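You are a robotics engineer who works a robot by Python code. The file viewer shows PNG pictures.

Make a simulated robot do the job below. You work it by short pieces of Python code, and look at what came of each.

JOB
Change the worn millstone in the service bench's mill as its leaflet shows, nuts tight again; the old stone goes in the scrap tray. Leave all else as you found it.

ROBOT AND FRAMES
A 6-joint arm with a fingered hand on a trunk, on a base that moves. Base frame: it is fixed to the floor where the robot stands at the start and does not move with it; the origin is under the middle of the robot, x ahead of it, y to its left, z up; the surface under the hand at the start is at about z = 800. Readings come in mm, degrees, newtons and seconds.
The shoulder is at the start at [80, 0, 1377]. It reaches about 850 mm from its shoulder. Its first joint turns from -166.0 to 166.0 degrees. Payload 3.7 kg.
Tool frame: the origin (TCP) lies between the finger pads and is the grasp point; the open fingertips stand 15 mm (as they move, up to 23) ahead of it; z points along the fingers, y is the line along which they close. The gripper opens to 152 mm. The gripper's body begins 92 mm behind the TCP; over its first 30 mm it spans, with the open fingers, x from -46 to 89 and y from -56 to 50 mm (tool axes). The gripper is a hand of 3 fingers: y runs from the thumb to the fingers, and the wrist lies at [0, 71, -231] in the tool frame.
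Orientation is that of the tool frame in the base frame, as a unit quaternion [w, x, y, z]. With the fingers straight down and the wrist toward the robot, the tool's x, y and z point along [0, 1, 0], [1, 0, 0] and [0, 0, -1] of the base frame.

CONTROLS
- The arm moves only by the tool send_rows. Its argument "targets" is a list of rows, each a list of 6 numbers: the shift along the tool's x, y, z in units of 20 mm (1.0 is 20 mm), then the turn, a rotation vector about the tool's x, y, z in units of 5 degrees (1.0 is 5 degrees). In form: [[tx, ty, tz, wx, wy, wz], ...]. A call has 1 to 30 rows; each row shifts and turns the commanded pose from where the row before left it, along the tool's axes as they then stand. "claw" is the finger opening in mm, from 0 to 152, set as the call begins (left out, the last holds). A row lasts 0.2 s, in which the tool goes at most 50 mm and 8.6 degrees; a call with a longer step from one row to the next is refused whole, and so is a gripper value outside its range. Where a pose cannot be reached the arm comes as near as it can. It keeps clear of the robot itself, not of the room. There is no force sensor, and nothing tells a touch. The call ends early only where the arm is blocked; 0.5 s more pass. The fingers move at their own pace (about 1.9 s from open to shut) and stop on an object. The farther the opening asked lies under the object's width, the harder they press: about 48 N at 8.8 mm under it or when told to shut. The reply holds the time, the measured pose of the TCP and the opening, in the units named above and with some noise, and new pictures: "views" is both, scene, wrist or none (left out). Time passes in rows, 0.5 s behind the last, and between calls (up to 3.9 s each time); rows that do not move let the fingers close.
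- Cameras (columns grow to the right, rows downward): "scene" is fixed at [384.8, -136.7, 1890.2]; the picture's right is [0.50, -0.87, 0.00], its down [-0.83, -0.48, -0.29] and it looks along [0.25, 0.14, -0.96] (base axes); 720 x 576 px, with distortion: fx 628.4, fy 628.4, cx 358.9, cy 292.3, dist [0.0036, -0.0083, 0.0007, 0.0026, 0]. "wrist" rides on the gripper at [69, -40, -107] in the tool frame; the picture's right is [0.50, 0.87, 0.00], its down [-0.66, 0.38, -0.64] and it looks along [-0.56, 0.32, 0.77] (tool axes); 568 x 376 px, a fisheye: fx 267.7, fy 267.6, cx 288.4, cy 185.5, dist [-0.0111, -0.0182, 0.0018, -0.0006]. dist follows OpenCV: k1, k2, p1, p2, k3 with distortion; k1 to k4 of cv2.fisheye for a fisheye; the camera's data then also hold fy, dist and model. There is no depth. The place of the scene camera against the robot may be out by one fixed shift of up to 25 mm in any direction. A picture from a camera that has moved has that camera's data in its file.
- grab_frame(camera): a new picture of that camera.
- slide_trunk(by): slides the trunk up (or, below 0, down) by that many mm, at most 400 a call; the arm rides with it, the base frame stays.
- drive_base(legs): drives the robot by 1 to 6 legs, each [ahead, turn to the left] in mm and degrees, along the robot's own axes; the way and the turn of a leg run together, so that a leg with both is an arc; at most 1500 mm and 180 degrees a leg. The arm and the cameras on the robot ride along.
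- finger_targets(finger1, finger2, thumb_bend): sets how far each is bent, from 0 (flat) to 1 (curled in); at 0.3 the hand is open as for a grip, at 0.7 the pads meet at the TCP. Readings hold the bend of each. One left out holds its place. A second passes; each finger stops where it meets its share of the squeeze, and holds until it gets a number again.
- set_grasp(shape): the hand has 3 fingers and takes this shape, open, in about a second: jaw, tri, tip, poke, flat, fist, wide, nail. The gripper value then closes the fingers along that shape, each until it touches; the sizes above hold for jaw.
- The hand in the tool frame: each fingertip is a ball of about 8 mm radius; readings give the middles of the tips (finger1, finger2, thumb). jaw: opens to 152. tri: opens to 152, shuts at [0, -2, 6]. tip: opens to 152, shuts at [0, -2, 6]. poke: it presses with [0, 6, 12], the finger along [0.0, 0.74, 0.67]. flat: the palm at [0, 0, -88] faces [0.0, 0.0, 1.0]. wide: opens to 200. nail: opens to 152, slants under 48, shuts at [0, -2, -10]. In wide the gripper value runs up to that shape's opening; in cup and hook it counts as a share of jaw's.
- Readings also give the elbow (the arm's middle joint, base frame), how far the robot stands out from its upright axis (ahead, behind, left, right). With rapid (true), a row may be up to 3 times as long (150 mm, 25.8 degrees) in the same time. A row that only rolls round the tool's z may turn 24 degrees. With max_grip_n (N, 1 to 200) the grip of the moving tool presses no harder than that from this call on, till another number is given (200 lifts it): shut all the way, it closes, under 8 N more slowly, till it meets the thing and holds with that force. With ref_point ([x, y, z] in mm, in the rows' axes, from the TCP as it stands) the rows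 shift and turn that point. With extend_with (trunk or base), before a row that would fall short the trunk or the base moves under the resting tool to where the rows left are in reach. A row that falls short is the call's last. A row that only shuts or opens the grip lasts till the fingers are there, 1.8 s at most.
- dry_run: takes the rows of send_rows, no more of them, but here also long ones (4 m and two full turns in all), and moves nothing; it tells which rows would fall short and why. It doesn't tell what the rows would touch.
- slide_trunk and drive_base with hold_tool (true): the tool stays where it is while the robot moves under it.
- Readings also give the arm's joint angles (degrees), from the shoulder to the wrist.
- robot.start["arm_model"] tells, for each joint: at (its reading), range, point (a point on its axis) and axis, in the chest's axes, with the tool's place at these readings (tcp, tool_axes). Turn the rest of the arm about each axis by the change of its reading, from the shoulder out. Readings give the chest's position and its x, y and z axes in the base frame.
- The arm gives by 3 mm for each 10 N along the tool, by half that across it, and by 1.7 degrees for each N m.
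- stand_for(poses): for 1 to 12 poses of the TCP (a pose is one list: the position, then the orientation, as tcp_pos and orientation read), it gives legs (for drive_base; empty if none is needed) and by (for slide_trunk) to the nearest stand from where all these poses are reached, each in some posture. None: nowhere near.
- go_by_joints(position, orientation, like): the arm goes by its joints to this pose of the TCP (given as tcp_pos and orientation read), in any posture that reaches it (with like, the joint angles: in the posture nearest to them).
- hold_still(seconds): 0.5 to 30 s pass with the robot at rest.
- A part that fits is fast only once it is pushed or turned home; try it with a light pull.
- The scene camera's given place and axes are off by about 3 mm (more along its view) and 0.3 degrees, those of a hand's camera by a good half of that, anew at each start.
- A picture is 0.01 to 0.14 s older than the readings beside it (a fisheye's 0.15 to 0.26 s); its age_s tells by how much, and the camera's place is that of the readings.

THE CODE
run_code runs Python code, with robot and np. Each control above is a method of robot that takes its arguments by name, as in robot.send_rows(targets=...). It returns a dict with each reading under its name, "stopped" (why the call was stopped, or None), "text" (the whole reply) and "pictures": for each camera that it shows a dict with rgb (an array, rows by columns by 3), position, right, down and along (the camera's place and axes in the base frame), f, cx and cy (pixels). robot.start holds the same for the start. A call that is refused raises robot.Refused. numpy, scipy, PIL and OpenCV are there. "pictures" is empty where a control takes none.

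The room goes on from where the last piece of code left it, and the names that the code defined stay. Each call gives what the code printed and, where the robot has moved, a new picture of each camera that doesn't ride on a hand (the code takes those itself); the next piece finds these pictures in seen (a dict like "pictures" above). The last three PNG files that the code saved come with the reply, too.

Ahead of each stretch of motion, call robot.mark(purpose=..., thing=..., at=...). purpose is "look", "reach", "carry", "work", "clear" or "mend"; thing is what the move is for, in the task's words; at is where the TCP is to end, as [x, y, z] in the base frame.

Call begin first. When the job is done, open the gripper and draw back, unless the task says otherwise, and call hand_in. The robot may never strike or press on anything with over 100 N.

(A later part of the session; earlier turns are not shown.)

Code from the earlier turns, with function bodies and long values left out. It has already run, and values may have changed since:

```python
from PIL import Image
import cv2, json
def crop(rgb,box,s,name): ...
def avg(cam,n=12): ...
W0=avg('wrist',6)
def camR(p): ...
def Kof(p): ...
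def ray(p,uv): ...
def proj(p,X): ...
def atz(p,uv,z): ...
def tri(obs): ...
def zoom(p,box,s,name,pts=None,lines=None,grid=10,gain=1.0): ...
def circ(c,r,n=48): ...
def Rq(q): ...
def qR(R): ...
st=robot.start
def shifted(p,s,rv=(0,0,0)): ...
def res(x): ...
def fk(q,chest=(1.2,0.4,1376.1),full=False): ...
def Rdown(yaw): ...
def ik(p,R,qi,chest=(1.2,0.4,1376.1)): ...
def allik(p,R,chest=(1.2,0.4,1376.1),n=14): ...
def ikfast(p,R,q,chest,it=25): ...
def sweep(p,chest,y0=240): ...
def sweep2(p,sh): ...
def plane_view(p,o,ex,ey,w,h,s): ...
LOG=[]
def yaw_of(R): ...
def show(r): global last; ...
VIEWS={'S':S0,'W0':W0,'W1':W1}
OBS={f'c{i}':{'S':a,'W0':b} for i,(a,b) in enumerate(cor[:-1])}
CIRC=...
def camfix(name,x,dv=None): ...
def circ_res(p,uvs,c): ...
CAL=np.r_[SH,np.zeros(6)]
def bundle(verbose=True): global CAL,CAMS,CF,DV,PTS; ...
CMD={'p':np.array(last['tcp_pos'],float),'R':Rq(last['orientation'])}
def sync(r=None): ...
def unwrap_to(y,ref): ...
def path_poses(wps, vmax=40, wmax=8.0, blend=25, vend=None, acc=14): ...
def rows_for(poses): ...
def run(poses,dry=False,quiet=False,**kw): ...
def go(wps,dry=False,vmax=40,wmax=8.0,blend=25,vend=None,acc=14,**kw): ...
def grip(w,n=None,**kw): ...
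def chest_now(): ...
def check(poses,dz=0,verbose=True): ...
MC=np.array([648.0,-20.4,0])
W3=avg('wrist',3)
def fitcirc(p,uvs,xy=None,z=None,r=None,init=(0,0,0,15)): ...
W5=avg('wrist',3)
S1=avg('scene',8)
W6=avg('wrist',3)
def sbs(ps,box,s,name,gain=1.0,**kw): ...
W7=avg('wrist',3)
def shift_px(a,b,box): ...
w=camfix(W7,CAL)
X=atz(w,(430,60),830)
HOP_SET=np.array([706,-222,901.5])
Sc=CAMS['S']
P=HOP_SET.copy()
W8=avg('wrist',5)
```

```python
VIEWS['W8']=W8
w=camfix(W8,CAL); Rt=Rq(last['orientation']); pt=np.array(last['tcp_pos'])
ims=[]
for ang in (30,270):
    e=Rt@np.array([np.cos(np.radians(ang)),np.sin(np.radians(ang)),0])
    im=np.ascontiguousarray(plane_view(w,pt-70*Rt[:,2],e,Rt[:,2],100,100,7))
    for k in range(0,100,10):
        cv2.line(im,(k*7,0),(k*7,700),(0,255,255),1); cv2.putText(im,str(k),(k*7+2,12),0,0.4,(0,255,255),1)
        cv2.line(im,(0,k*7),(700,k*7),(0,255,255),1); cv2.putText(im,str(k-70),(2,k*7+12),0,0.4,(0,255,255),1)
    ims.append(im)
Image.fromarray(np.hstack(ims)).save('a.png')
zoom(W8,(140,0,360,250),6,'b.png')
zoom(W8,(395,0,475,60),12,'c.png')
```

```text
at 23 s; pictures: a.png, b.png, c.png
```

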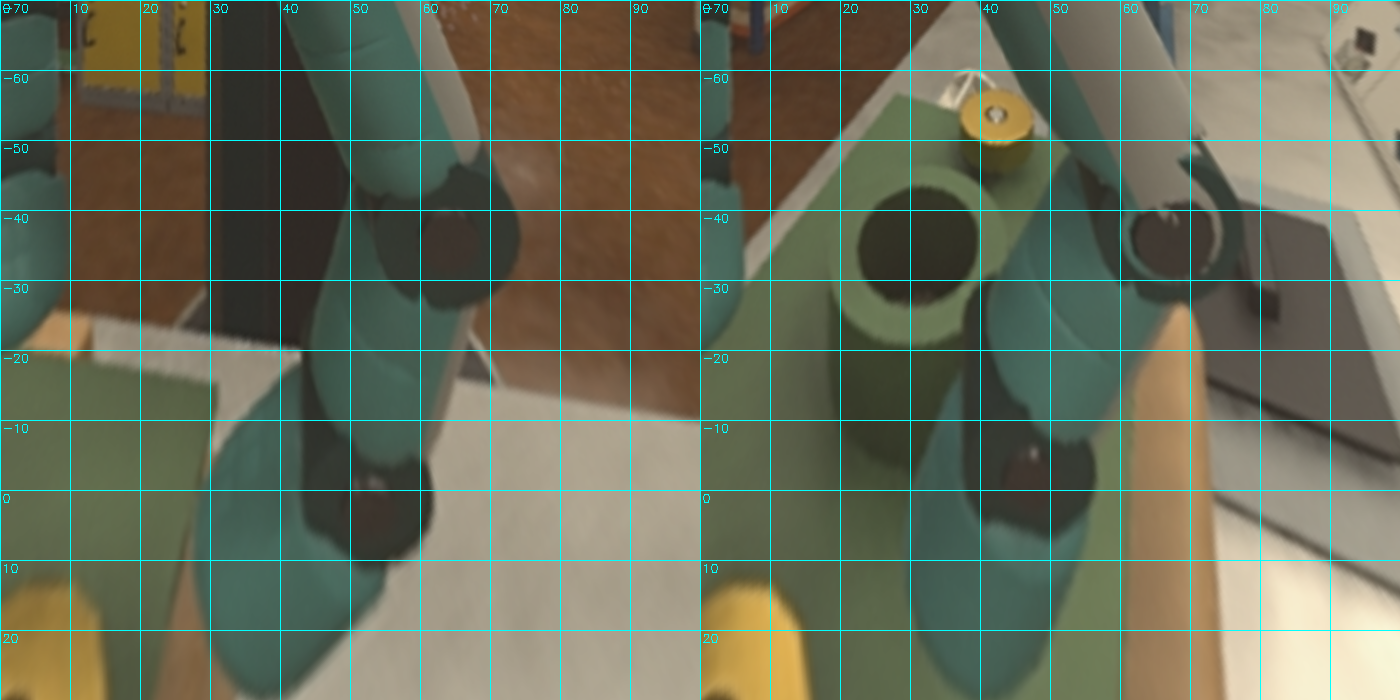

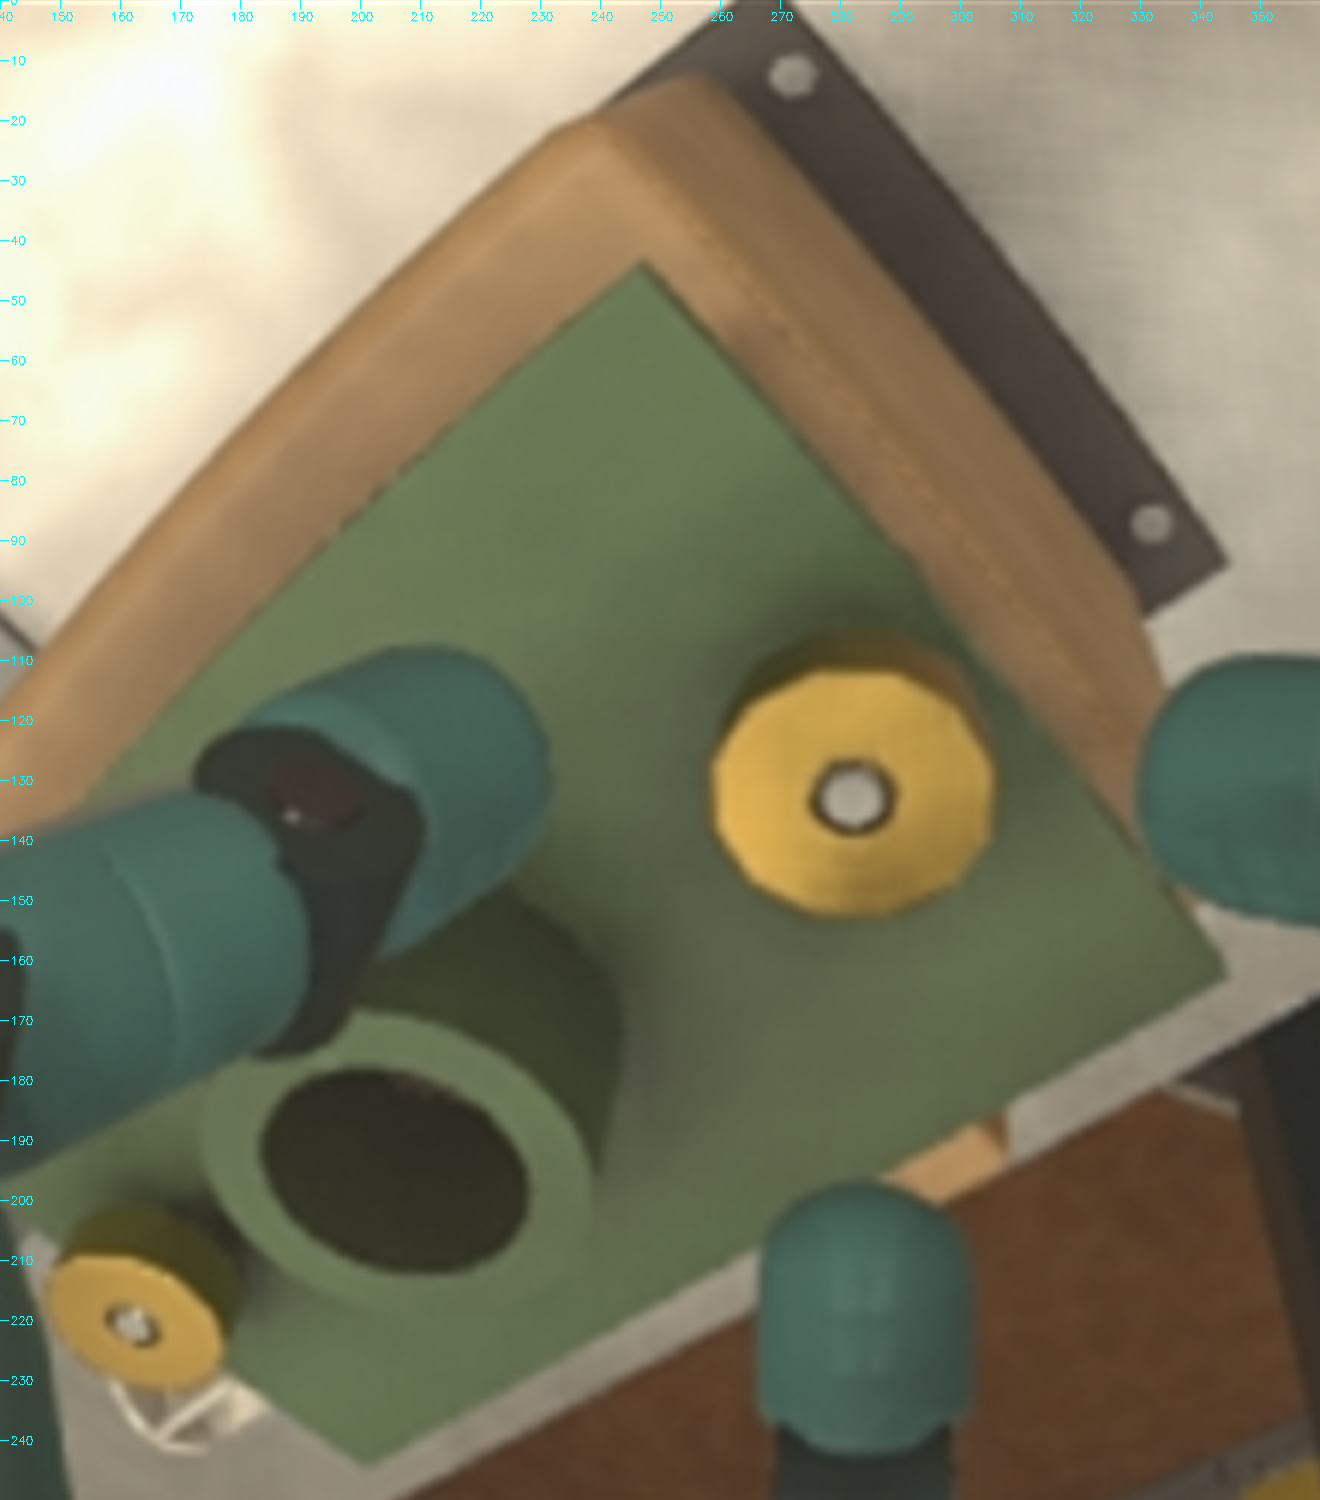

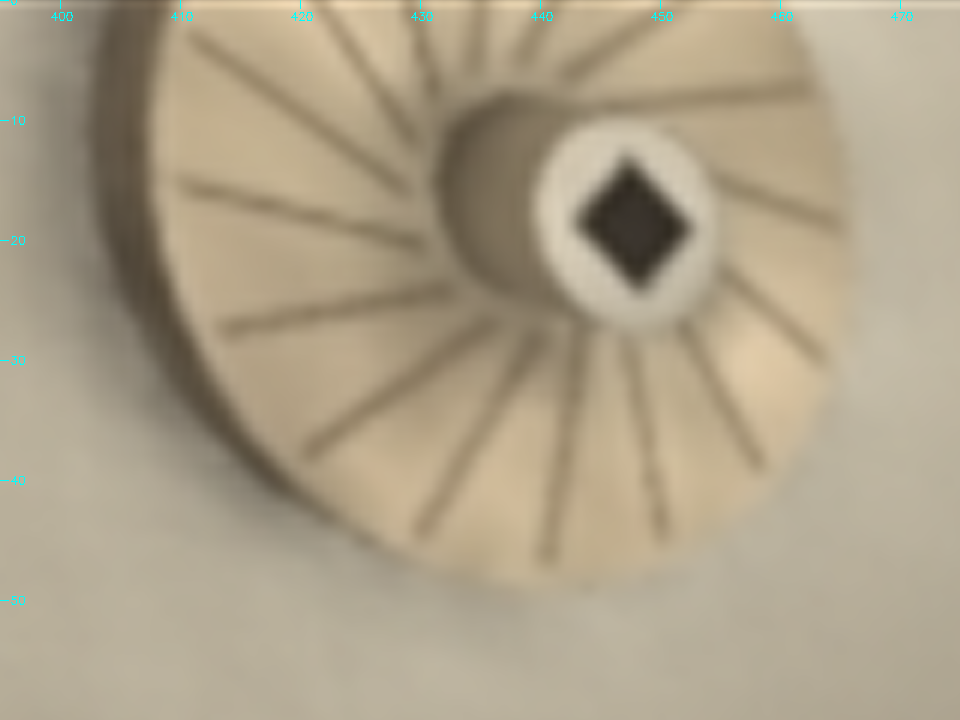

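```python
def onplane(p,uv,o,n):
    d=ray(p,uv); return p['position']+d*((o-p['position'])@n/(d@n))
def fingerpt(W,uv,ang,off,pt,Rt):
    w=camfix(W,CAL); e=Rt@np.array([np.cos(np.radians(ang)),np.sin(np.radians(ang)),0]); n=np.cross(Rt[:,2],e)
    if (w['position']-pt)@n<0: n=-n
    X=onplane(w,uv,pt+off*n,n)-pt; return np.array([X@e,X@Rt[:,2]])
for off in (8,9.5,11):
    print(off,'f1',fingerpt(W8,(435.5,160),30,off,pt,Rt),fingerpt(W8,(379,121.5),30,off,pt,Rt),'th',fingerpt(W8,(117.5,157.5),270,off,pt,Rt),fingerpt(W8,(191.5,132),270,off,pt,Rt))
OBS['plFR']['W8']=(247,43.3); OBS['plNL']['W8']=(201.5,244.5); OBS['plNR']={'S':(387.5,334),'W8':(344.6,162.5)}
OBS['plFL']['S']=(340.7,218.3)
OBS['c11']['W8']=(344.8,94); OBS['boltFR']={'S':(425.4,306.5),'W8':(272,12.6)}; OBS['boltNR']={'S':(386.7,360.8),'W8':(331.8,87.2)}
OBS['studR']={'S':(400.2,296.5),'W8':(282.1,133.2)}; OBS['studL']={'S':(327.1,246.3),'W1':(217.5,31.7),'W8':(162,220.8)}
OBS['hubN']={'S':(478.1,413.3),'W8':(447.7,18.6),'W3':(451.5,104.3)}; del OBS['hubN']['W3']
CIRC['nutR']=dict(init=[641,-88,987,15.5],obs={'S':[(390.1,296.5),(410.3,296.5),(400.2,286.8),(400.2,306.2)],'W8':[(258.5,132),(305.7,132),(282,111.3),(282,153),(265,118),(299,146.5)]})
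CIRC['collar']=dict(init=[648,-20,1000,16.5],obs={'S':[(352.4,268.5),(374.3,268.5),(363.3,279),(363.3,258.2)],'W8':[(183.2,192),(228.3,198.5),(201,178),(210,212.7)]})
CIRC['stoneN']=dict(init=[569,-280,815,45],obs={'S':[(449.3,413),(502.1,417),(474,387.8),(476,441.5)],'W8':[(407.3,10),(466,20),(442,49.2),(416,36.7)]})
bundle()
```

```text
8 f1 [ 61.5  -43.66] [51.6  -9.31] th [ 64.51 -43.71] [ 46.29 -13.29]
9.5 f1 [ 61.02 -45.22] [ 51.37 -11.74] th [ 63.85 -45.19] [ 46.07 -15.5 ]
11 f1 [ 60.54 -46.78] [ 51.14 -14.17] th [ 63.2  -46.67] [ 45.85 -17.71]
cost 31.015804497524407 CAL [ -0.65 -19.44   4.2   -0.48   0.14  -0.03   2.09  -0.49  -0.02   0.07   0.12  -0.12]
W0 [ 0.17  0.01  0.27 -0.03 -0.04 -0.03]
W1 [-0.01  0.22  0.52  0.02 -0.    0.05]
W2 [-0.38  0.12 -0.47  0.08  0.07 -0.03]
W8 [ 0.04 -0.4  -0.37 -0.16 -0.06  0.09]
c0 [542.61 309.15 801.43] {'S': [0.0, -0.1], 'W0': [-0.1, -0.0]}
c1 [522.39 121.32 802.35] {'S': [-0.1, 0.2], 'W0': [0.2, 0.1]}
c2 [618.57 409.22 802.09] {'S': [-0.0, 0.3], 'W0': [0.2, 0.0]}
c3 [635.08 566.7  803.88] {'S': [0.1, 0.2], 'W0': [0.2, -0.0]}
c4 [634.17 420.56 810.14] {'S': [-0.0, -0.1], 'W0': [-0.1, -0.0]}
c5 [648.03 552.35 810.65] {'S': [-0.0, -0.1], 'W0': [-0.1, 0.0]}
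c6 [581.26 154.6  861.85] {'S': [-0.1, -0.1], 'W0': [0.0, 0.0], 'W2': [0.1, 0.0]}
c7 [742.81 252.3  813.11] {'S': [0.0, 0.3], 'W0': [0.3, 0.1]}
c8 [730.48 134.16 812.69] {'S': [0.3, 0.2], 'W0': [-0.1, -0.1], 'W2': [-0.4, -0.0]}
c9 [842.18 242.03 813.78] {'S': [-0.0, -0.1], 'W0': [-0.1, -0.0]}
c10 [828.46 123.68 814.11] {'S': [-0.0, -0.3], 'W0': [-0.3, -0.1]}
c11 [ 557.81 -115.53  802.24] {'S': [-0.3, 0.1], 'W0': [-0.1, 0.2], 'W8': [-0.1, -0.2]}
plNL [602.2   69.18 971.86] {'S': [0.2, -0.5], 'W1': [-0.3, -0.1], 'W8': [0.2, -0.2]}
plFR [ 694.42 -109.58  970.35] {'S': [1.2, 0.1], 'W1': [-0.1, -0.1], 'W2': [-0.1, 0.1], 'W8': [-0.1, 0.1]}
lfL [872.44  10.8  793.84] {'S': [-0.1, 0.1], 'W1': [0.1, 0.0]}
lfR [ 823.02 -408.05  799.98] {'S': [-0.0, 0.1], 'W1': [0.1, 0.0]}
baseNL [579.76  93.04 805.31] {'S': [-0.1, -0.0], 'W1': [0.1, 0.1]}
baseFR [ 717.14 -132.61  800.27] {'S': [0.3, -0.1], 'W1': [0.3, -0.1], 'W2': [-0.2, 0.5]}
plFL [712.27  58.32 970.43] {'W1': [-0.1, 0.0], 'W2': [0.2, -0.1], 'S': [-0.3, -0.2]}
plNR [584.77 -97.67 971.51] {'S': [0.0, 0.0], 'W8': [-0.0, 0.0]}
boltFR [ 698.65 -121.47  805.9 ] {'S': [-0.1, -0.0], 'W8': [0.0, -0.0]}
boltNR [ 578.05 -108.97  806.94] {'S': [-0.0, -0.0], 'W8': [0.0, -0.0]}
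studR [640.92 -87.41 987.88] {'S': [0.0, 0.1], 'W8': [-0.0, 0.0]}
studL [655.56  48.21 988.39] {'S': [0.2, -0.1], 'W1': [-0.0, -0.1], 'W8': [0.1, 0.0]}
hubN [ 571.41 -284.69  835.89] {'S': [0.1, -0.0], 'W8': [-0.1, 0.1]}
rim [ 648.25  -19.79 1086.27   56.17] {'S': [0.3, -0.1, -0.1, -0.1], 'W1': [-0.2, -0.2, 0.7, 0.6, -0.4, 0.1, 0.6, -0.7], 'W2': [0.0, 0.3, -0.0, -0.7, -0.4, -0.2, 0.5]}
nutR [640.94 -87.38 987.63  14.78] {'S': [-0.3, -0.2, -0.3, -0.1], 'W8': [0.2, 0.1, -0.2, -0.2, 0.2, 0.2]}
collar [ 648.21  -19.47 1000.7    16.48] {'S': [0.1, 0.1, -0.0, 0.1], 'W8': [-0.1, -0.1, 0.1, 0.1]}
stoneN [ 571.48 -284.03  814.05   45.06] {'S': [0.5, 0.0, 0.2, 0.1], 'W8': [-0.2, -0.1, -0.2, -0.2]}
at 23 s; pictures: none, as the robot has not moved
```

```python
W8b=avg('wrist',5)
sbs([W8b],(80,90,490,340),3.4,'a.png',gain=1.4)
r3=[l for l in LOG if l['time']==13.0][0]
p3=np.array(r3['tcp_pos']); R3=Rq(r3['orientation'])
print('107: f1',fingerpt(W3,(469.5,158.5),30,9.5,p3,R3),fingerpt(W3,(425.5,110.5),30,9.5,p3,R3))
p0=np.array(st['tcp_pos']); R0=Rq(st['orientation'])
print('152: f1',fingerpt(W0,(471,159),30,9.5,p0,R0),fingerpt(W0,(451.5,101),30,9.5,p0,R0))
print(fingerpt(W8,(349,131),30,0,pt,Rt),fingerpt(W8,(213,127),270,0,pt,Rt))
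print(robot.grab_frame(camera='wrist')['text'])
```

```text
107: f1 [ 71.03 -50.6 ] [ 70.66 -17.52]
152: f1 [ 72.27 -49.63] [ 83.67 -16.91]
[37.94  7.49] [39.36 10.82]
taken
at 23 s; pictures: a.png
```

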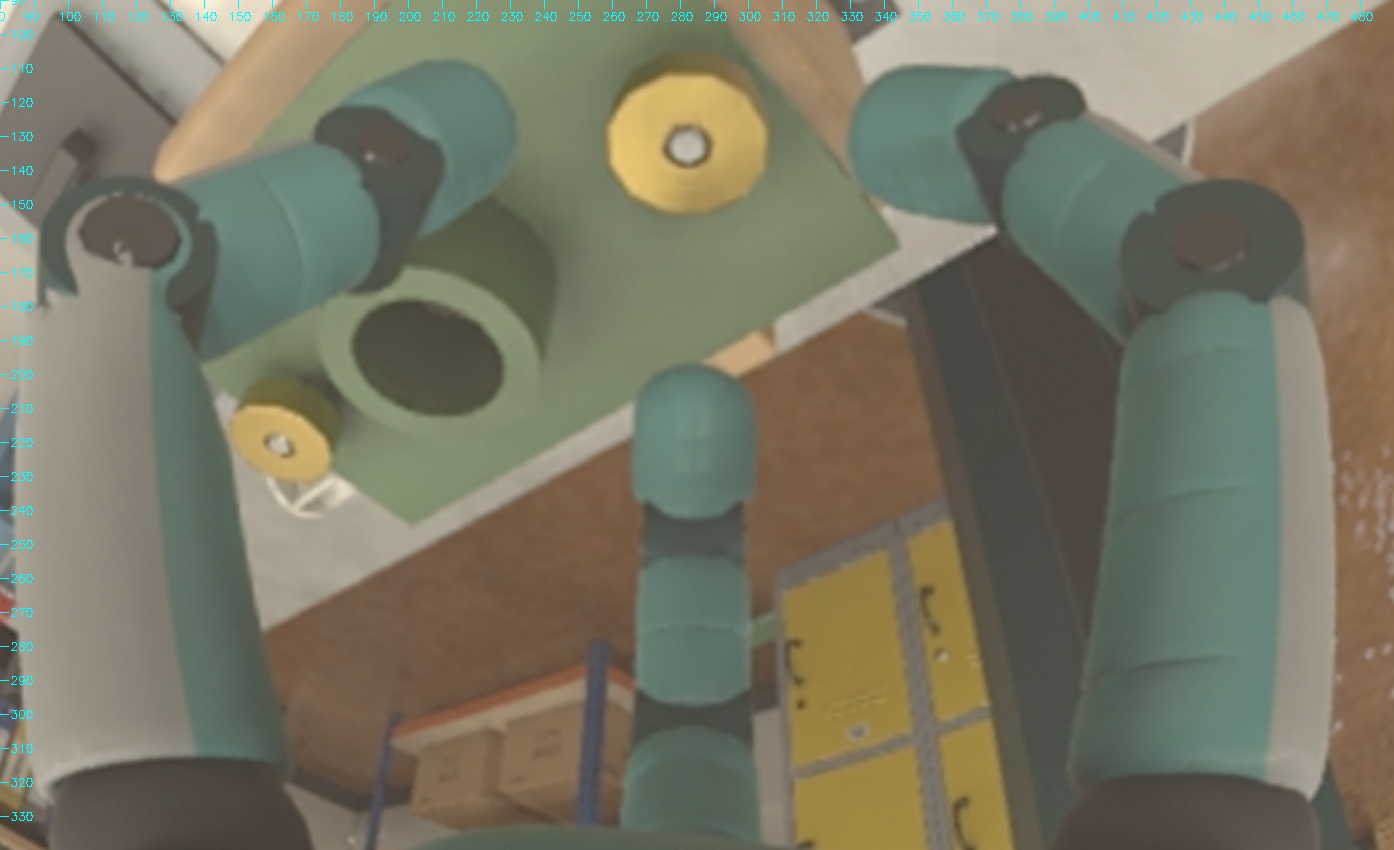

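```python
NRc=np.array([641.0,-87.4]); NLc=np.array([655.5,48.2])
robot.mark(purpose='reach',thing='right nut',at=[641,-87.4,989])
go([(641,-87.4,989,191)],vmax=16,acc=8,vend=5,claw=40)
W9=avg('wrist',3); r9=last
grip(18,n=45)
W10=avg('wrist',3); r10=last
sbs([W9],(80,90,490,340),3.4,'a.png',gain=1.4); sbs([W10],(80,90,490,340),3.4,'b.png',gain=1.4)
```

```text
t 24.2 pos [640.9, -88.5, 989.8] yaw 191.3 zaxis [ 0.03 -0.32] w 39.8 stop None | j [-35.1, 18.4, 0.0, 92.4, 8.9, -71.8, 166.6] chestz 1470.6
   tips [[24.6, 14.1, 7.0], [-24.0, 13.8, 6.3], [-0.3, -28.3, 5.9]] [0.59, 0.59, 0.6]
   rows 4 err [-0.1 -1.1  0.8] rot [-0.32 -0.03  0.28]
t 25.3 pos [640.3, -86.5, 989.0] yaw 191.3 zaxis [ 0.03 -0.32] w 28.7 stop None | j [-35.2, 18.4, 0.0, 92.4, 9.0, -71.7, 166.7] chestz 1471.9
   tips [[16.3, 9.2, 3.9], [-16.8, 9.7, 4.5], [-0.2, -19.4, 4.1]] [0.66, 0.65, 0.63]
   rows 1 err [-0.7  0.9  0. ] rot [-0.32 -0.03  0.28]
at 25 s; pictures: scene, a.png, b.png
```

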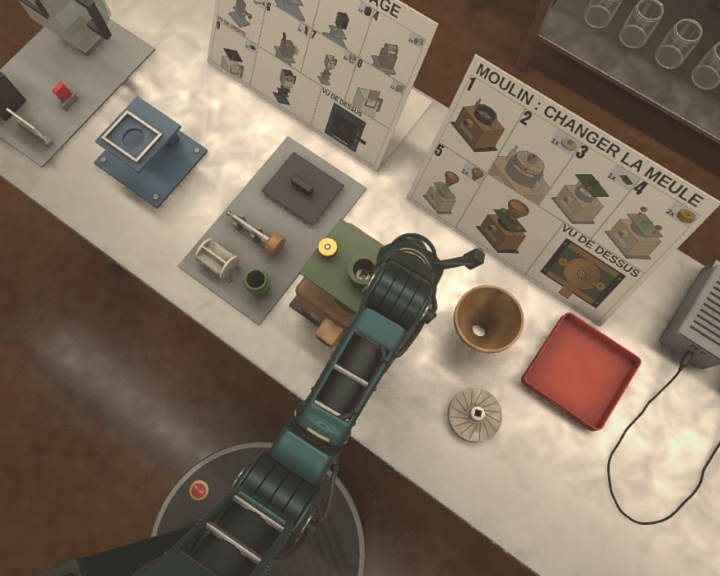

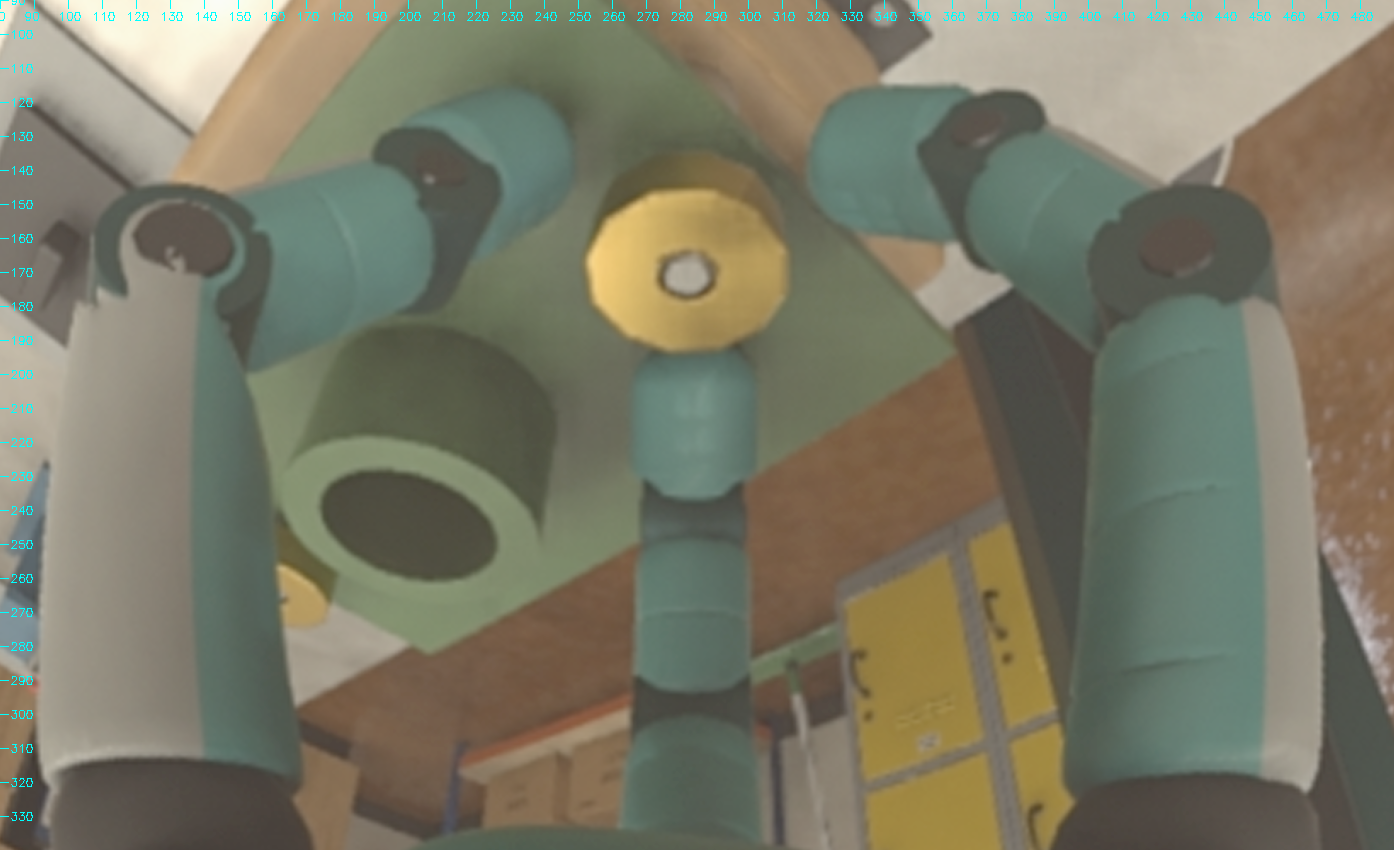

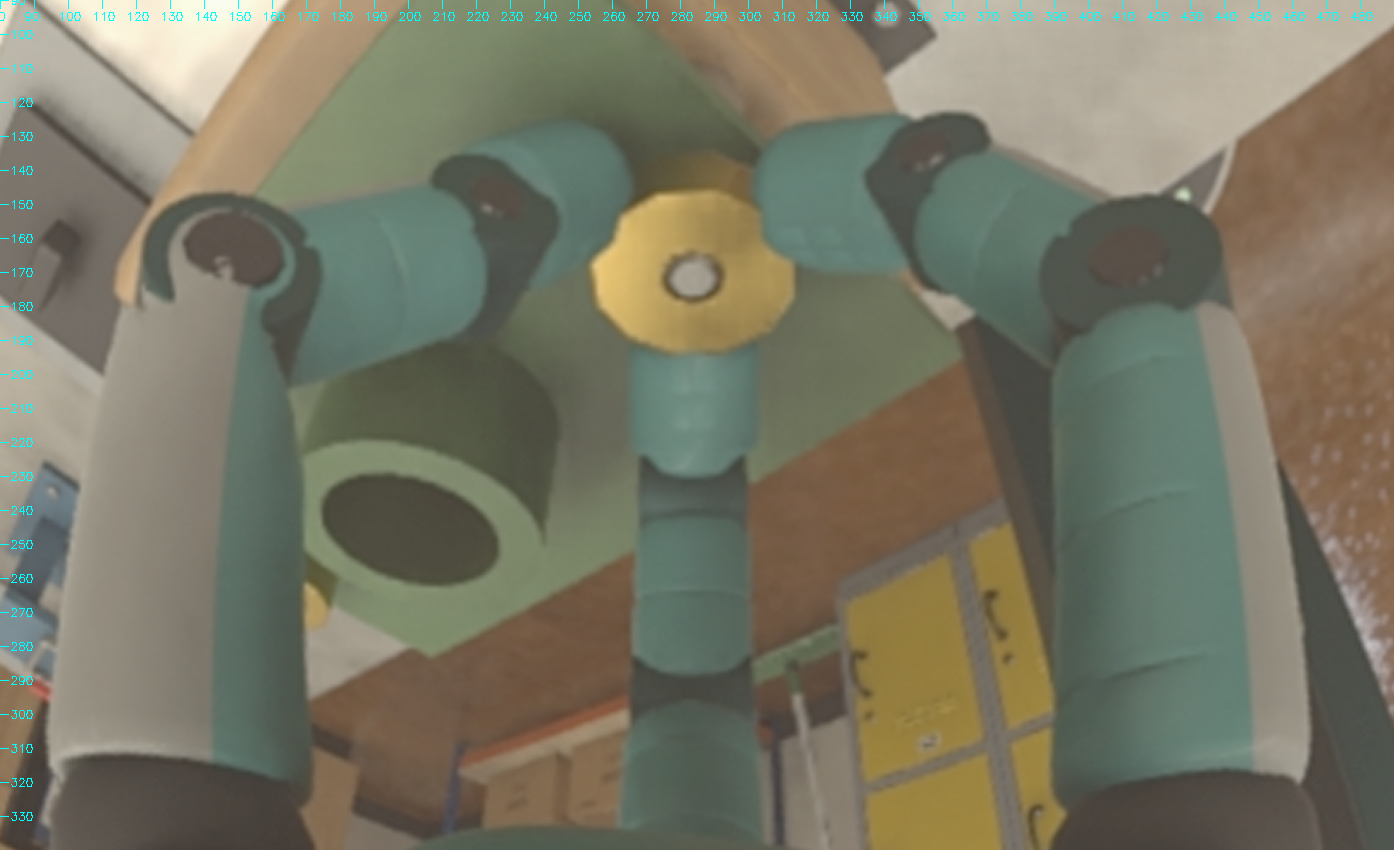

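```python
for nm,W,r,f1k,f1d,tk,td,t1,tt in [('open',W9,r9,(426,161.5),(367.5,126.5),(133.5,159.5),(208.5,139),(338,137),(229,135)),('shut',W10,r10,(411.5,164.5),(352,134.5),(148.5,162),(226,147),(323,147.5),(246,146))]:
    p_=np.array(r['tcp_pos']); R_=Rq(r['orientation'])
    for off in (8,9.5):
        print(nm,off,'f1',fingerpt(W,f1k,30,off,p_,R_),fingerpt(W,f1d,30,off,p_,R_),fingerpt(W,t1,30,0,p_,R_),'th',fingerpt(W,tk,270,off,p_,R_),fingerpt(W,td,270,off,p_,R_),fingerpt(W,tt,270,0,p_,R_))
w=camfix(W10,CAL)
print(atz(w,(283.5,171.3),987.7),atz(camfix(W9,CAL),(281.8,170.5),987.7))
# finger width from the centre finger
d=np.linalg.norm(np.array([-20*np.cos(np.pi/6),10,0])-[69,-40,-107]); print('width tip',(302.7-265.3)/267.7*d)
zoom(W10,(190,110,400,210),6.5,'a.png',gain=1.5)
```

```text
open 8 f1 [ 58.88 -41.8 ] [46.6  -8.15] [31.82  7.31] th [ 59.51 -40.91] [ 38.77 -12.06] [30.48 10.64]
open 9.5 f1 [ 58.48 -43.41] [ 46.5  -10.59] [31.82  7.31] th [ 58.98 -42.45] [ 38.73 -14.29] [30.48 10.64]
shut 8 f1 [ 53.8  -35.55] [38.13 -2.58] [21.56 10.54] th [ 57.45 -36.83] [33.46 -9.62] [23.22 10.52]
shut 9.5 f1 [ 53.52 -37.19] [38.22 -5.02] [21.56 10.54] th [ 57.04 -38.42] [ 33.61 -11.85] [23.22 10.52]
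[642.85 -87.68 987.7 ] [640.29 -87.98 987.7 ]
width tip 20.437720362778528
at 25 s; pictures: a.png
```

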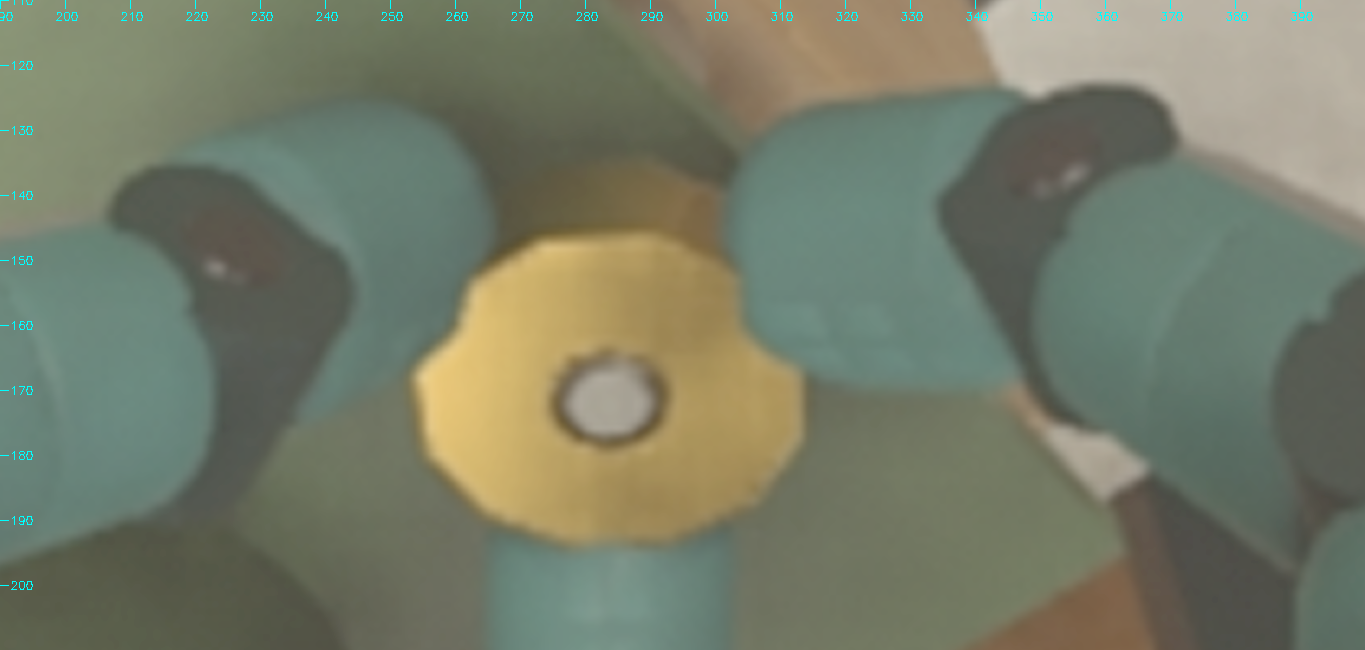

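```python
robot.mark(purpose='work',thing='right nut',at=[641.5,-87.3,989])
P=np.array([641.5,-87.3,989.])
run([(P,y) for y in (194,200,208,216,224,231,236)])
W11=avg('wrist',3); r11=last
sbs([W10,W11],(230,110,340,220),6,'a.png',gain=1.2)
zoom(W11,(80,60,490,340),3.4,'b.png',gain=1.4)
```

```text
t 27.1 pos [640.3, -85.6, 988.5] yaw 236.2 zaxis [-0.07 -0.22] w 29.1 stop None | j [-29.5, 24.2, 0.0, 82.8, 35.2, -87.5, 120.7] chestz 1472.5
   tips [[16.7, 9.6, 3.5], [-16.8, 9.3, 4.8], [-0.1, -17.6, 3.9]] [0.66, 0.65, 0.63]
   rows 7 err [-1.2  1.7 -0.5] rot [-0.22  0.07  0.17]
at 27 s; pictures: scene, a.png, b.png
```

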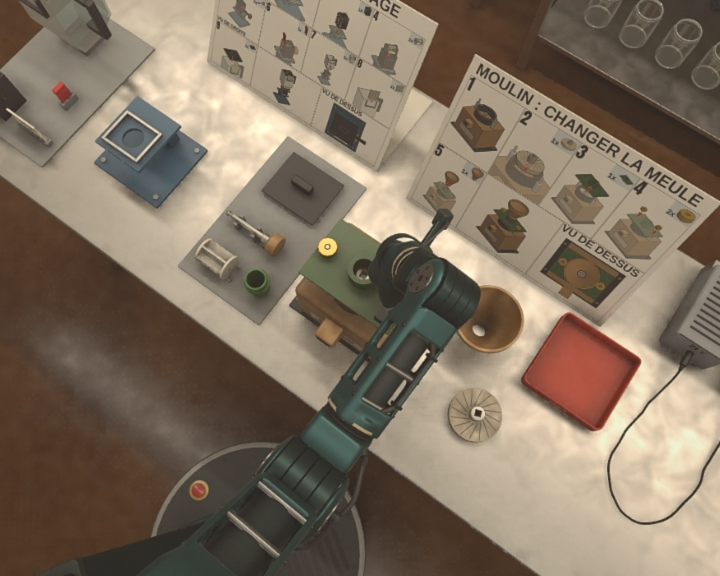

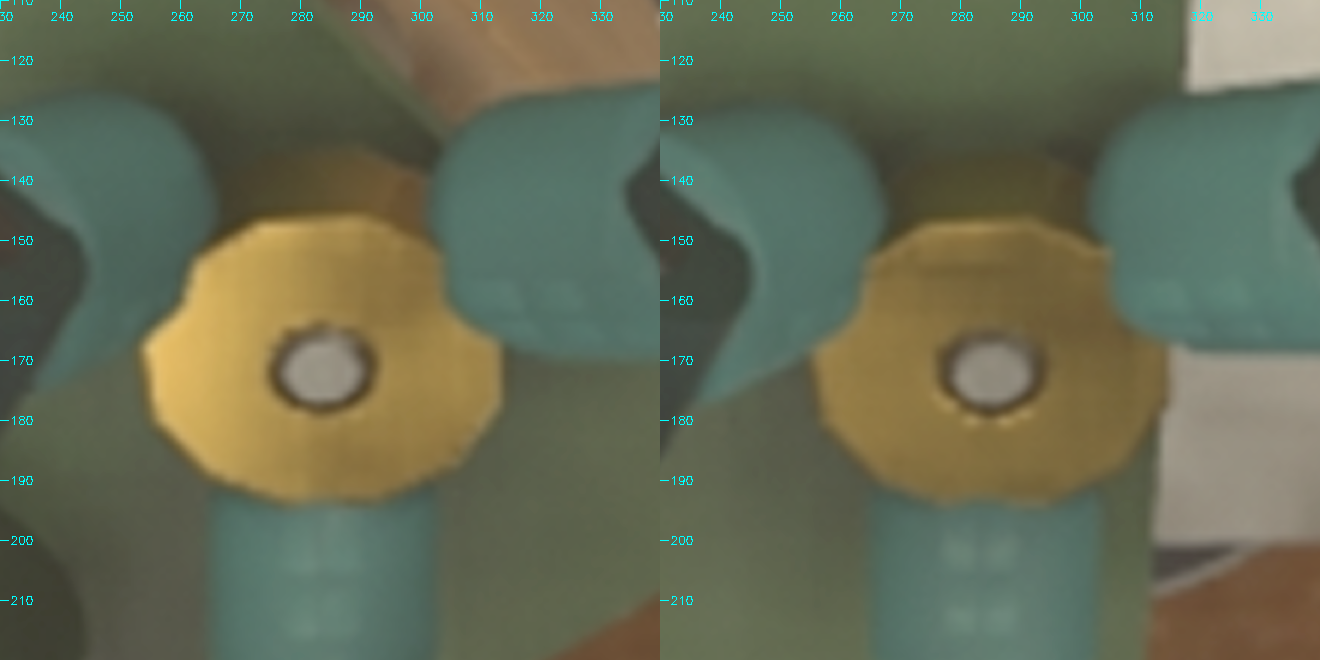

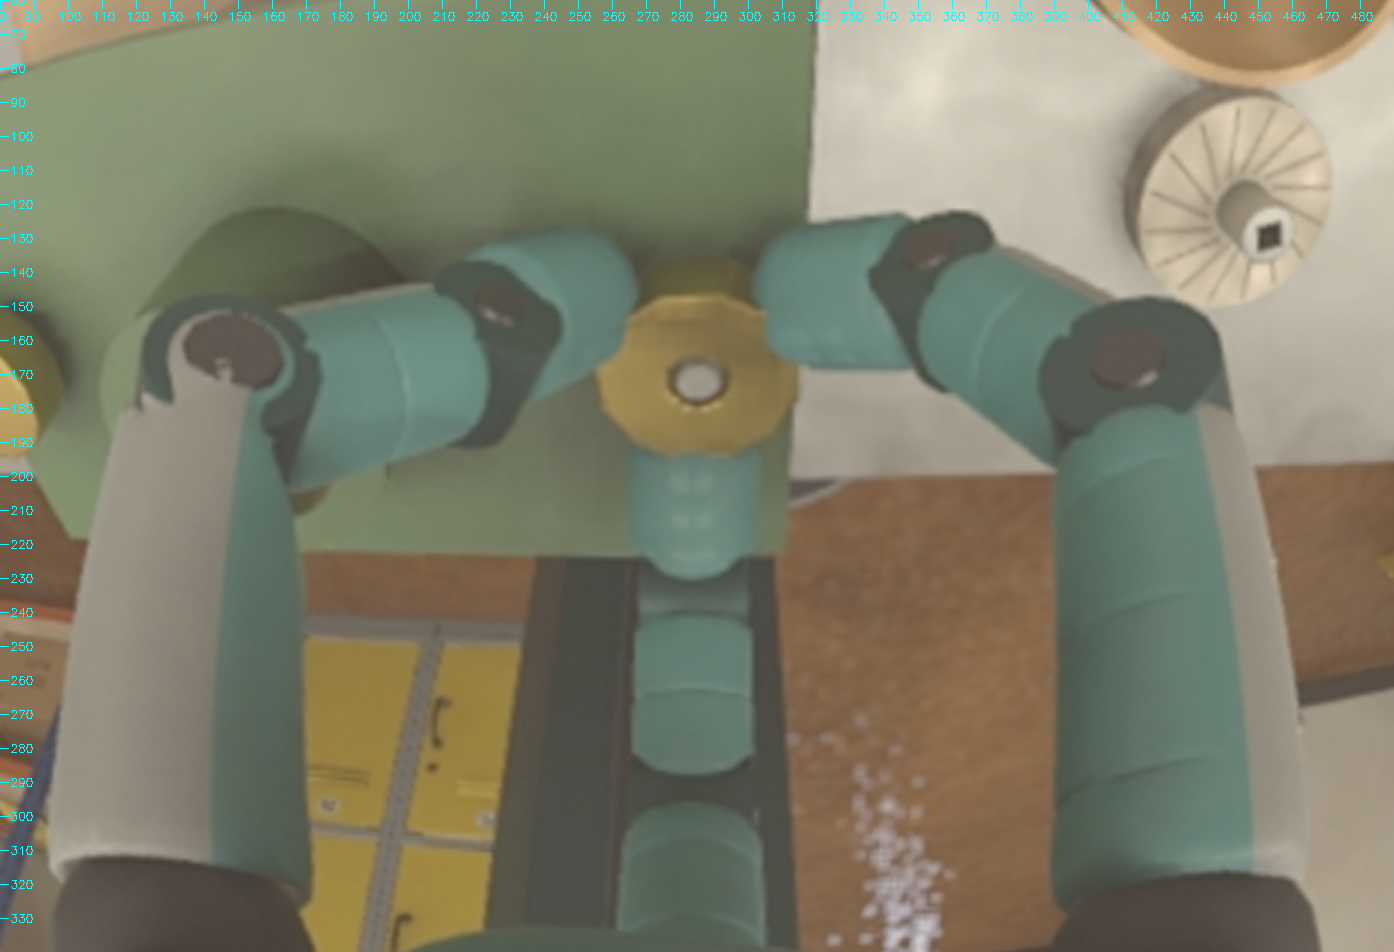

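```python
PICS=[]
def stroke(xy,z,ya,yb,n=16,z2=None,opening=38,pic=True,close=20,step=17,first_open=True):
    # open, roll back to ya at height z, close, roll to yb
    P=np.r_[xy,z]
    if first_open:
        y0=unwrap_to(yaw_of(CMD['R']),250); p0=CMD['p'].copy()
        k=int(np.ceil(abs(ya-y0)/22))
        run([(P,y0)]+[(P,y0+(ya-y0)*(i+1)/k) for i in range(k)],claw=opening,quiet=True)
    if pic: Wa=avg('wrist',2); ra=last
    if z2 is None:
        k=int(np.ceil(abs(yb-ya)/step)); ps=[(P,ya+(yb-ya)*(i+1)/k) for i in range(k)]
    else:
        k=int(np.ceil(abs(yb-ya)/8.4)); ps=[(P+[0,0,(z2-z)*(i+1)/k],ya+(yb-ya)*(i+1)/k) for i in range(k)]
    run([(P,ya)]*2+ps,claw=close,max_grip_n=n,quiet=True)
    print('stroke t',last['time'],'pos',np.array(last['tcp_pos'])-CMD['p'],'z',CMD['p'][2],'yaw lag %.1f'%(unwrap_to(yaw_of(Rq(last['orientation'])),yb)-yb),'w',last['width'])
    if pic: PICS.append((Wa,ra,avg('wrist',2),last))
def sheet(ps,box,s,name,cols=4,gain=1.2):
    ims=[]
    for p in ps:
        zoom(p,box,s,'/tmp/_z.bmp',gain=gain); ims.append(np.array(Image.open('/tmp/_z.bmp')))
    while len(ims)%cols: ims.append(ims[0]*0)
    Image.fromarray(np.vstack([np.hstack(ims[i:i+cols]) for i in range(0,len(ims),cols)])).save(name)
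NRc=np.array([641.7,-87.2])
for i in range(3): stroke(NRc,988.5,189,237,n=18)
sheet([p[0] for p in PICS]+[p[2] for p in PICS],(245,125,325,205),6,'a.png',cols=3)
```

```text
stroke t 31.1 pos [-1.   1.4 -0.9] z 988.5 yaw lag 0.1 w 27.5
stroke t 35.4 pos [-0.1  1.4 -0.2] z 988.5 yaw lag 0.2 w 26.5
stroke t 39.3 pos [0.1 1.3 0.2] z 988.5 yaw lag 0.0 w 25.5
at 39 s; pictures: scene, a.png
```

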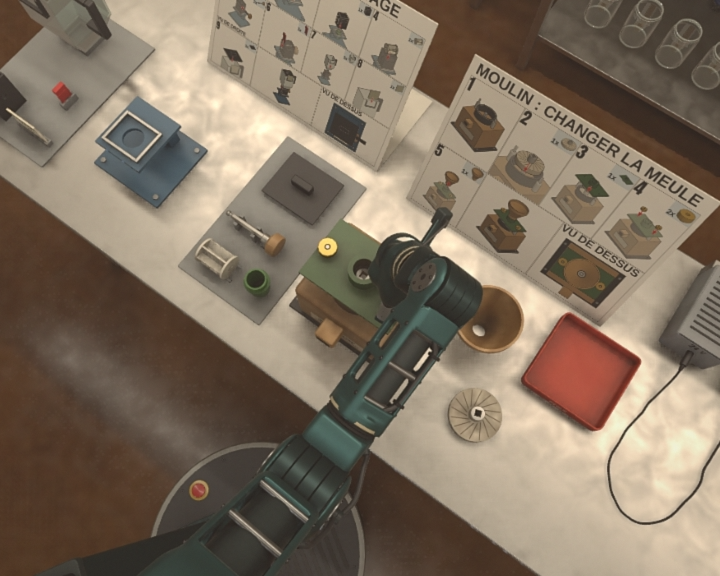

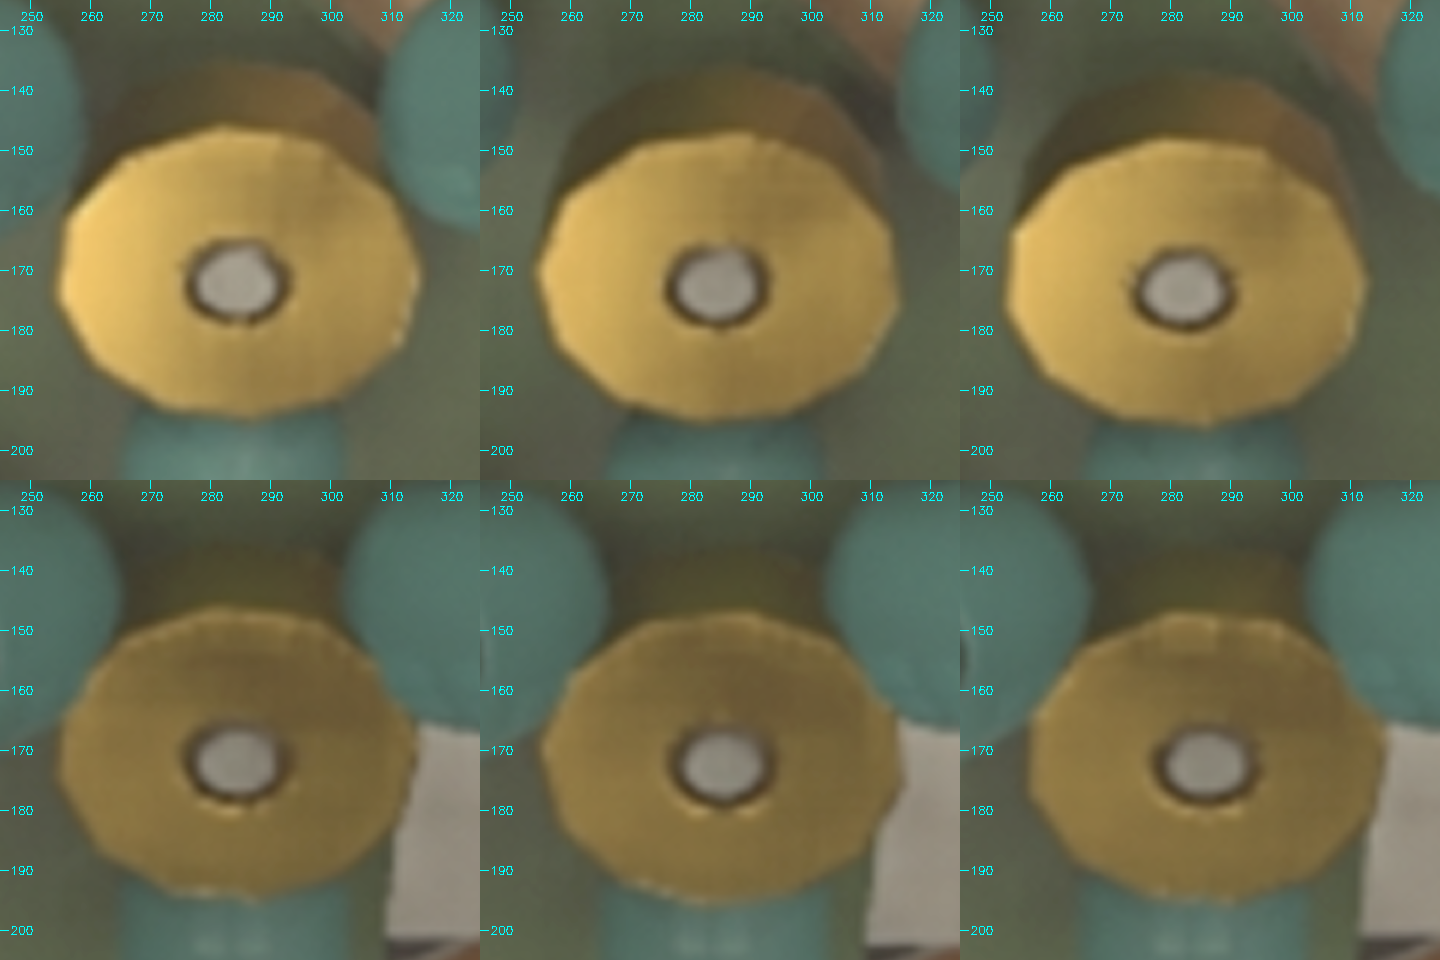

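```python
def nutmeas(W,c=(284,172),up=8):
    x0,y0=int(c[0])-45,int(c[1])-45
    im=cv2.warpAffine(W['rgb'],np.array([[up,0,-x0*up],[0,up,-y0*up]],float),(90*up,90*up),flags=cv2.INTER_CUBIC).astype(float)
    R,G,B=im[...,0],im[...,1],im[...,2]
    yy,xx=np.mgrid[:90*up,:90*up]; xx=xx/up+x0; yy=yy/up+y0
    near=np.hypot(xx-c[0],yy-c[1])<13
    Bmax=np.percentile(B[near],92)
    m=near&(B>0.5*(Bmax+np.percentile(B[near],5)))&((R-B)<45)
    n,l,stt,cen=cv2.connectedComponentsWithStats(m.astype(np.uint8)); 
    k=1+np.argmax(stt[1:,4]); s=np.array([xx[l==k].mean(),yy[l==k].mean()]); area=stt[k,4]/up**2
    Y=R-B; 
    cols=np.abs(xx[0]-s[0])<14
    prof=Y[:,cols]; ys=yy[:,0]
    far=[]
    for j in range(0,prof.shape[1],4):
        pr=cv2.GaussianBlur(prof[:,j][:,None],(0,0),3).ravel(); g=np.gradient(pr); w_=(ys>s[1]+14)&(ys<s[1]+42)
        far.append(ys[w_][np.argmin(g[w_])])
    return s,area,np.mean(far)-s[1]
for W in [W9,W10,W11]+[p[i] for p in PICS for i in (0,2)]: print(nutmeas(W))
```

```text
(array([281.99, 170.82]), np.float64(103.546875), np.float64(21.52290952596522))
(array([283.75, 171.53]), np.float64(107.828125), np.float64(21.561278321464812))
(array([285.26, 172.14]), np.float64(101.6875), np.float64(21.22980507507245))
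(array([284.48, 171.91]), np.float64(104.59375), np.float64(21.73318190063594))
(array([284.45, 171.92]), np.float64(102.21875), np.float64(21.94491158776259))
(array([284.56, 172.45]), np.float64(106.515625), np.float64(21.82226517477315))
(array([285.36, 172.45]), np.float64(100.296875), np.float64(22.146274731266544))
(array([282.24, 173.22]), np.float64(100.171875), np.float64(21.75044392171938))
(array([286.05, 172.25]), np.float64(100.125), np.float64(22.0754748528625))
at 39 s; pictures: none, as the robot has not moved
```

```python
TURN={'R':45+3*48,'L':0}
def ustroke(key,xy,z,ya,yb,n=18,pull=2.0,opening=38,first_open=True):
    P=np.r_[xy,z]; sg=np.sign(yb-ya)
    if first_open:
        y0=unwrap_to(yaw_of(CMD['R']),250); k=int(np.ceil(abs(ya-y0)/20))
        run([(P,y0)]+[(P,y0+(ya-y0)*(i+1)/k) for i in range(k)],claw=opening,quiet=True)
    Wa=avg('wrist',2); ra=last
    Q=P+[0,0,pull]; y1=ya+8*sg; k=int(np.ceil(abs(yb-y1)/18))
    run([(P,ya)]*2+[(Q,y1)]+[(Q,y1+(yb-y1)*(i+1)/k) for i in range(k)],claw=20,max_grip_n=n,quiet=True)
    Wb=avg('wrist',2); PICS.append((Wa,ra,Wb,last)); TURN[key]+=yb-ya
    a=nutmeas(Wa); b=nutmeas(Wb)
    print('t',last['time'],'turn',TURN[key],'err',np.array(last['tcp_pos'])-CMD['p'],'lag %.1f'%(unwrap_to(yaw_of(Rq(last['orientation'])),yb)-yb),'w',last['width'],'| open',a[0],round(a[1]),round(a[2],2),'| shut',b[0],round(b[1]),round(b[2],2))
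    return a,b
for i in range(5):
    a,b=ustroke('R',NRc,988.5,187.5,239.5)
    if b[2]-a[2]>1.3 or abs(b[1]-a[1])>25: break
sheet([p[0] for p in PICS[-4:]]+[p[2] for p in PICS[-4:]],(245,125,325,205),4.5,'a.png',cols=4)
```

```text
t 43.3 turn 241.0 err [-0.2  1.4 -2.4] lag 0.2 w 27.8 | open [281.89 172.83] 102 21.99 | shut [284.2  172.37] 102 22.37
t 46.8 turn 293.0 err [ 0.3  0.3 -2.7] lag 0.2 w 25.6 | open [285.34 173.75] 98 21.77 | shut [283.83 174.3 ] 97 22.16
t 50.5 turn 345.0 err [ 0.2  1.  -3.3] lag 0.4 w 26.1 | open [284.4  173.25] 100 22.18 | shut [284.28 173.7 ] 99 22.7
t 54.2 turn 397.0 err [-0.2 -0.8 -1.7] lag 0.4 w 27.7 | open [282.9  171.49] 102 22.56 | shut [283.6  173.41] 101 22.83
t 58.0 turn 449.0 err [ 0.4  1.3 -2.1] lag 0.2 w 27.7 | open [284.96 172.72] 99 22.6 | shut [283.89 172.76] 102 23.21
at 58 s; pictures: scene, a.png
```

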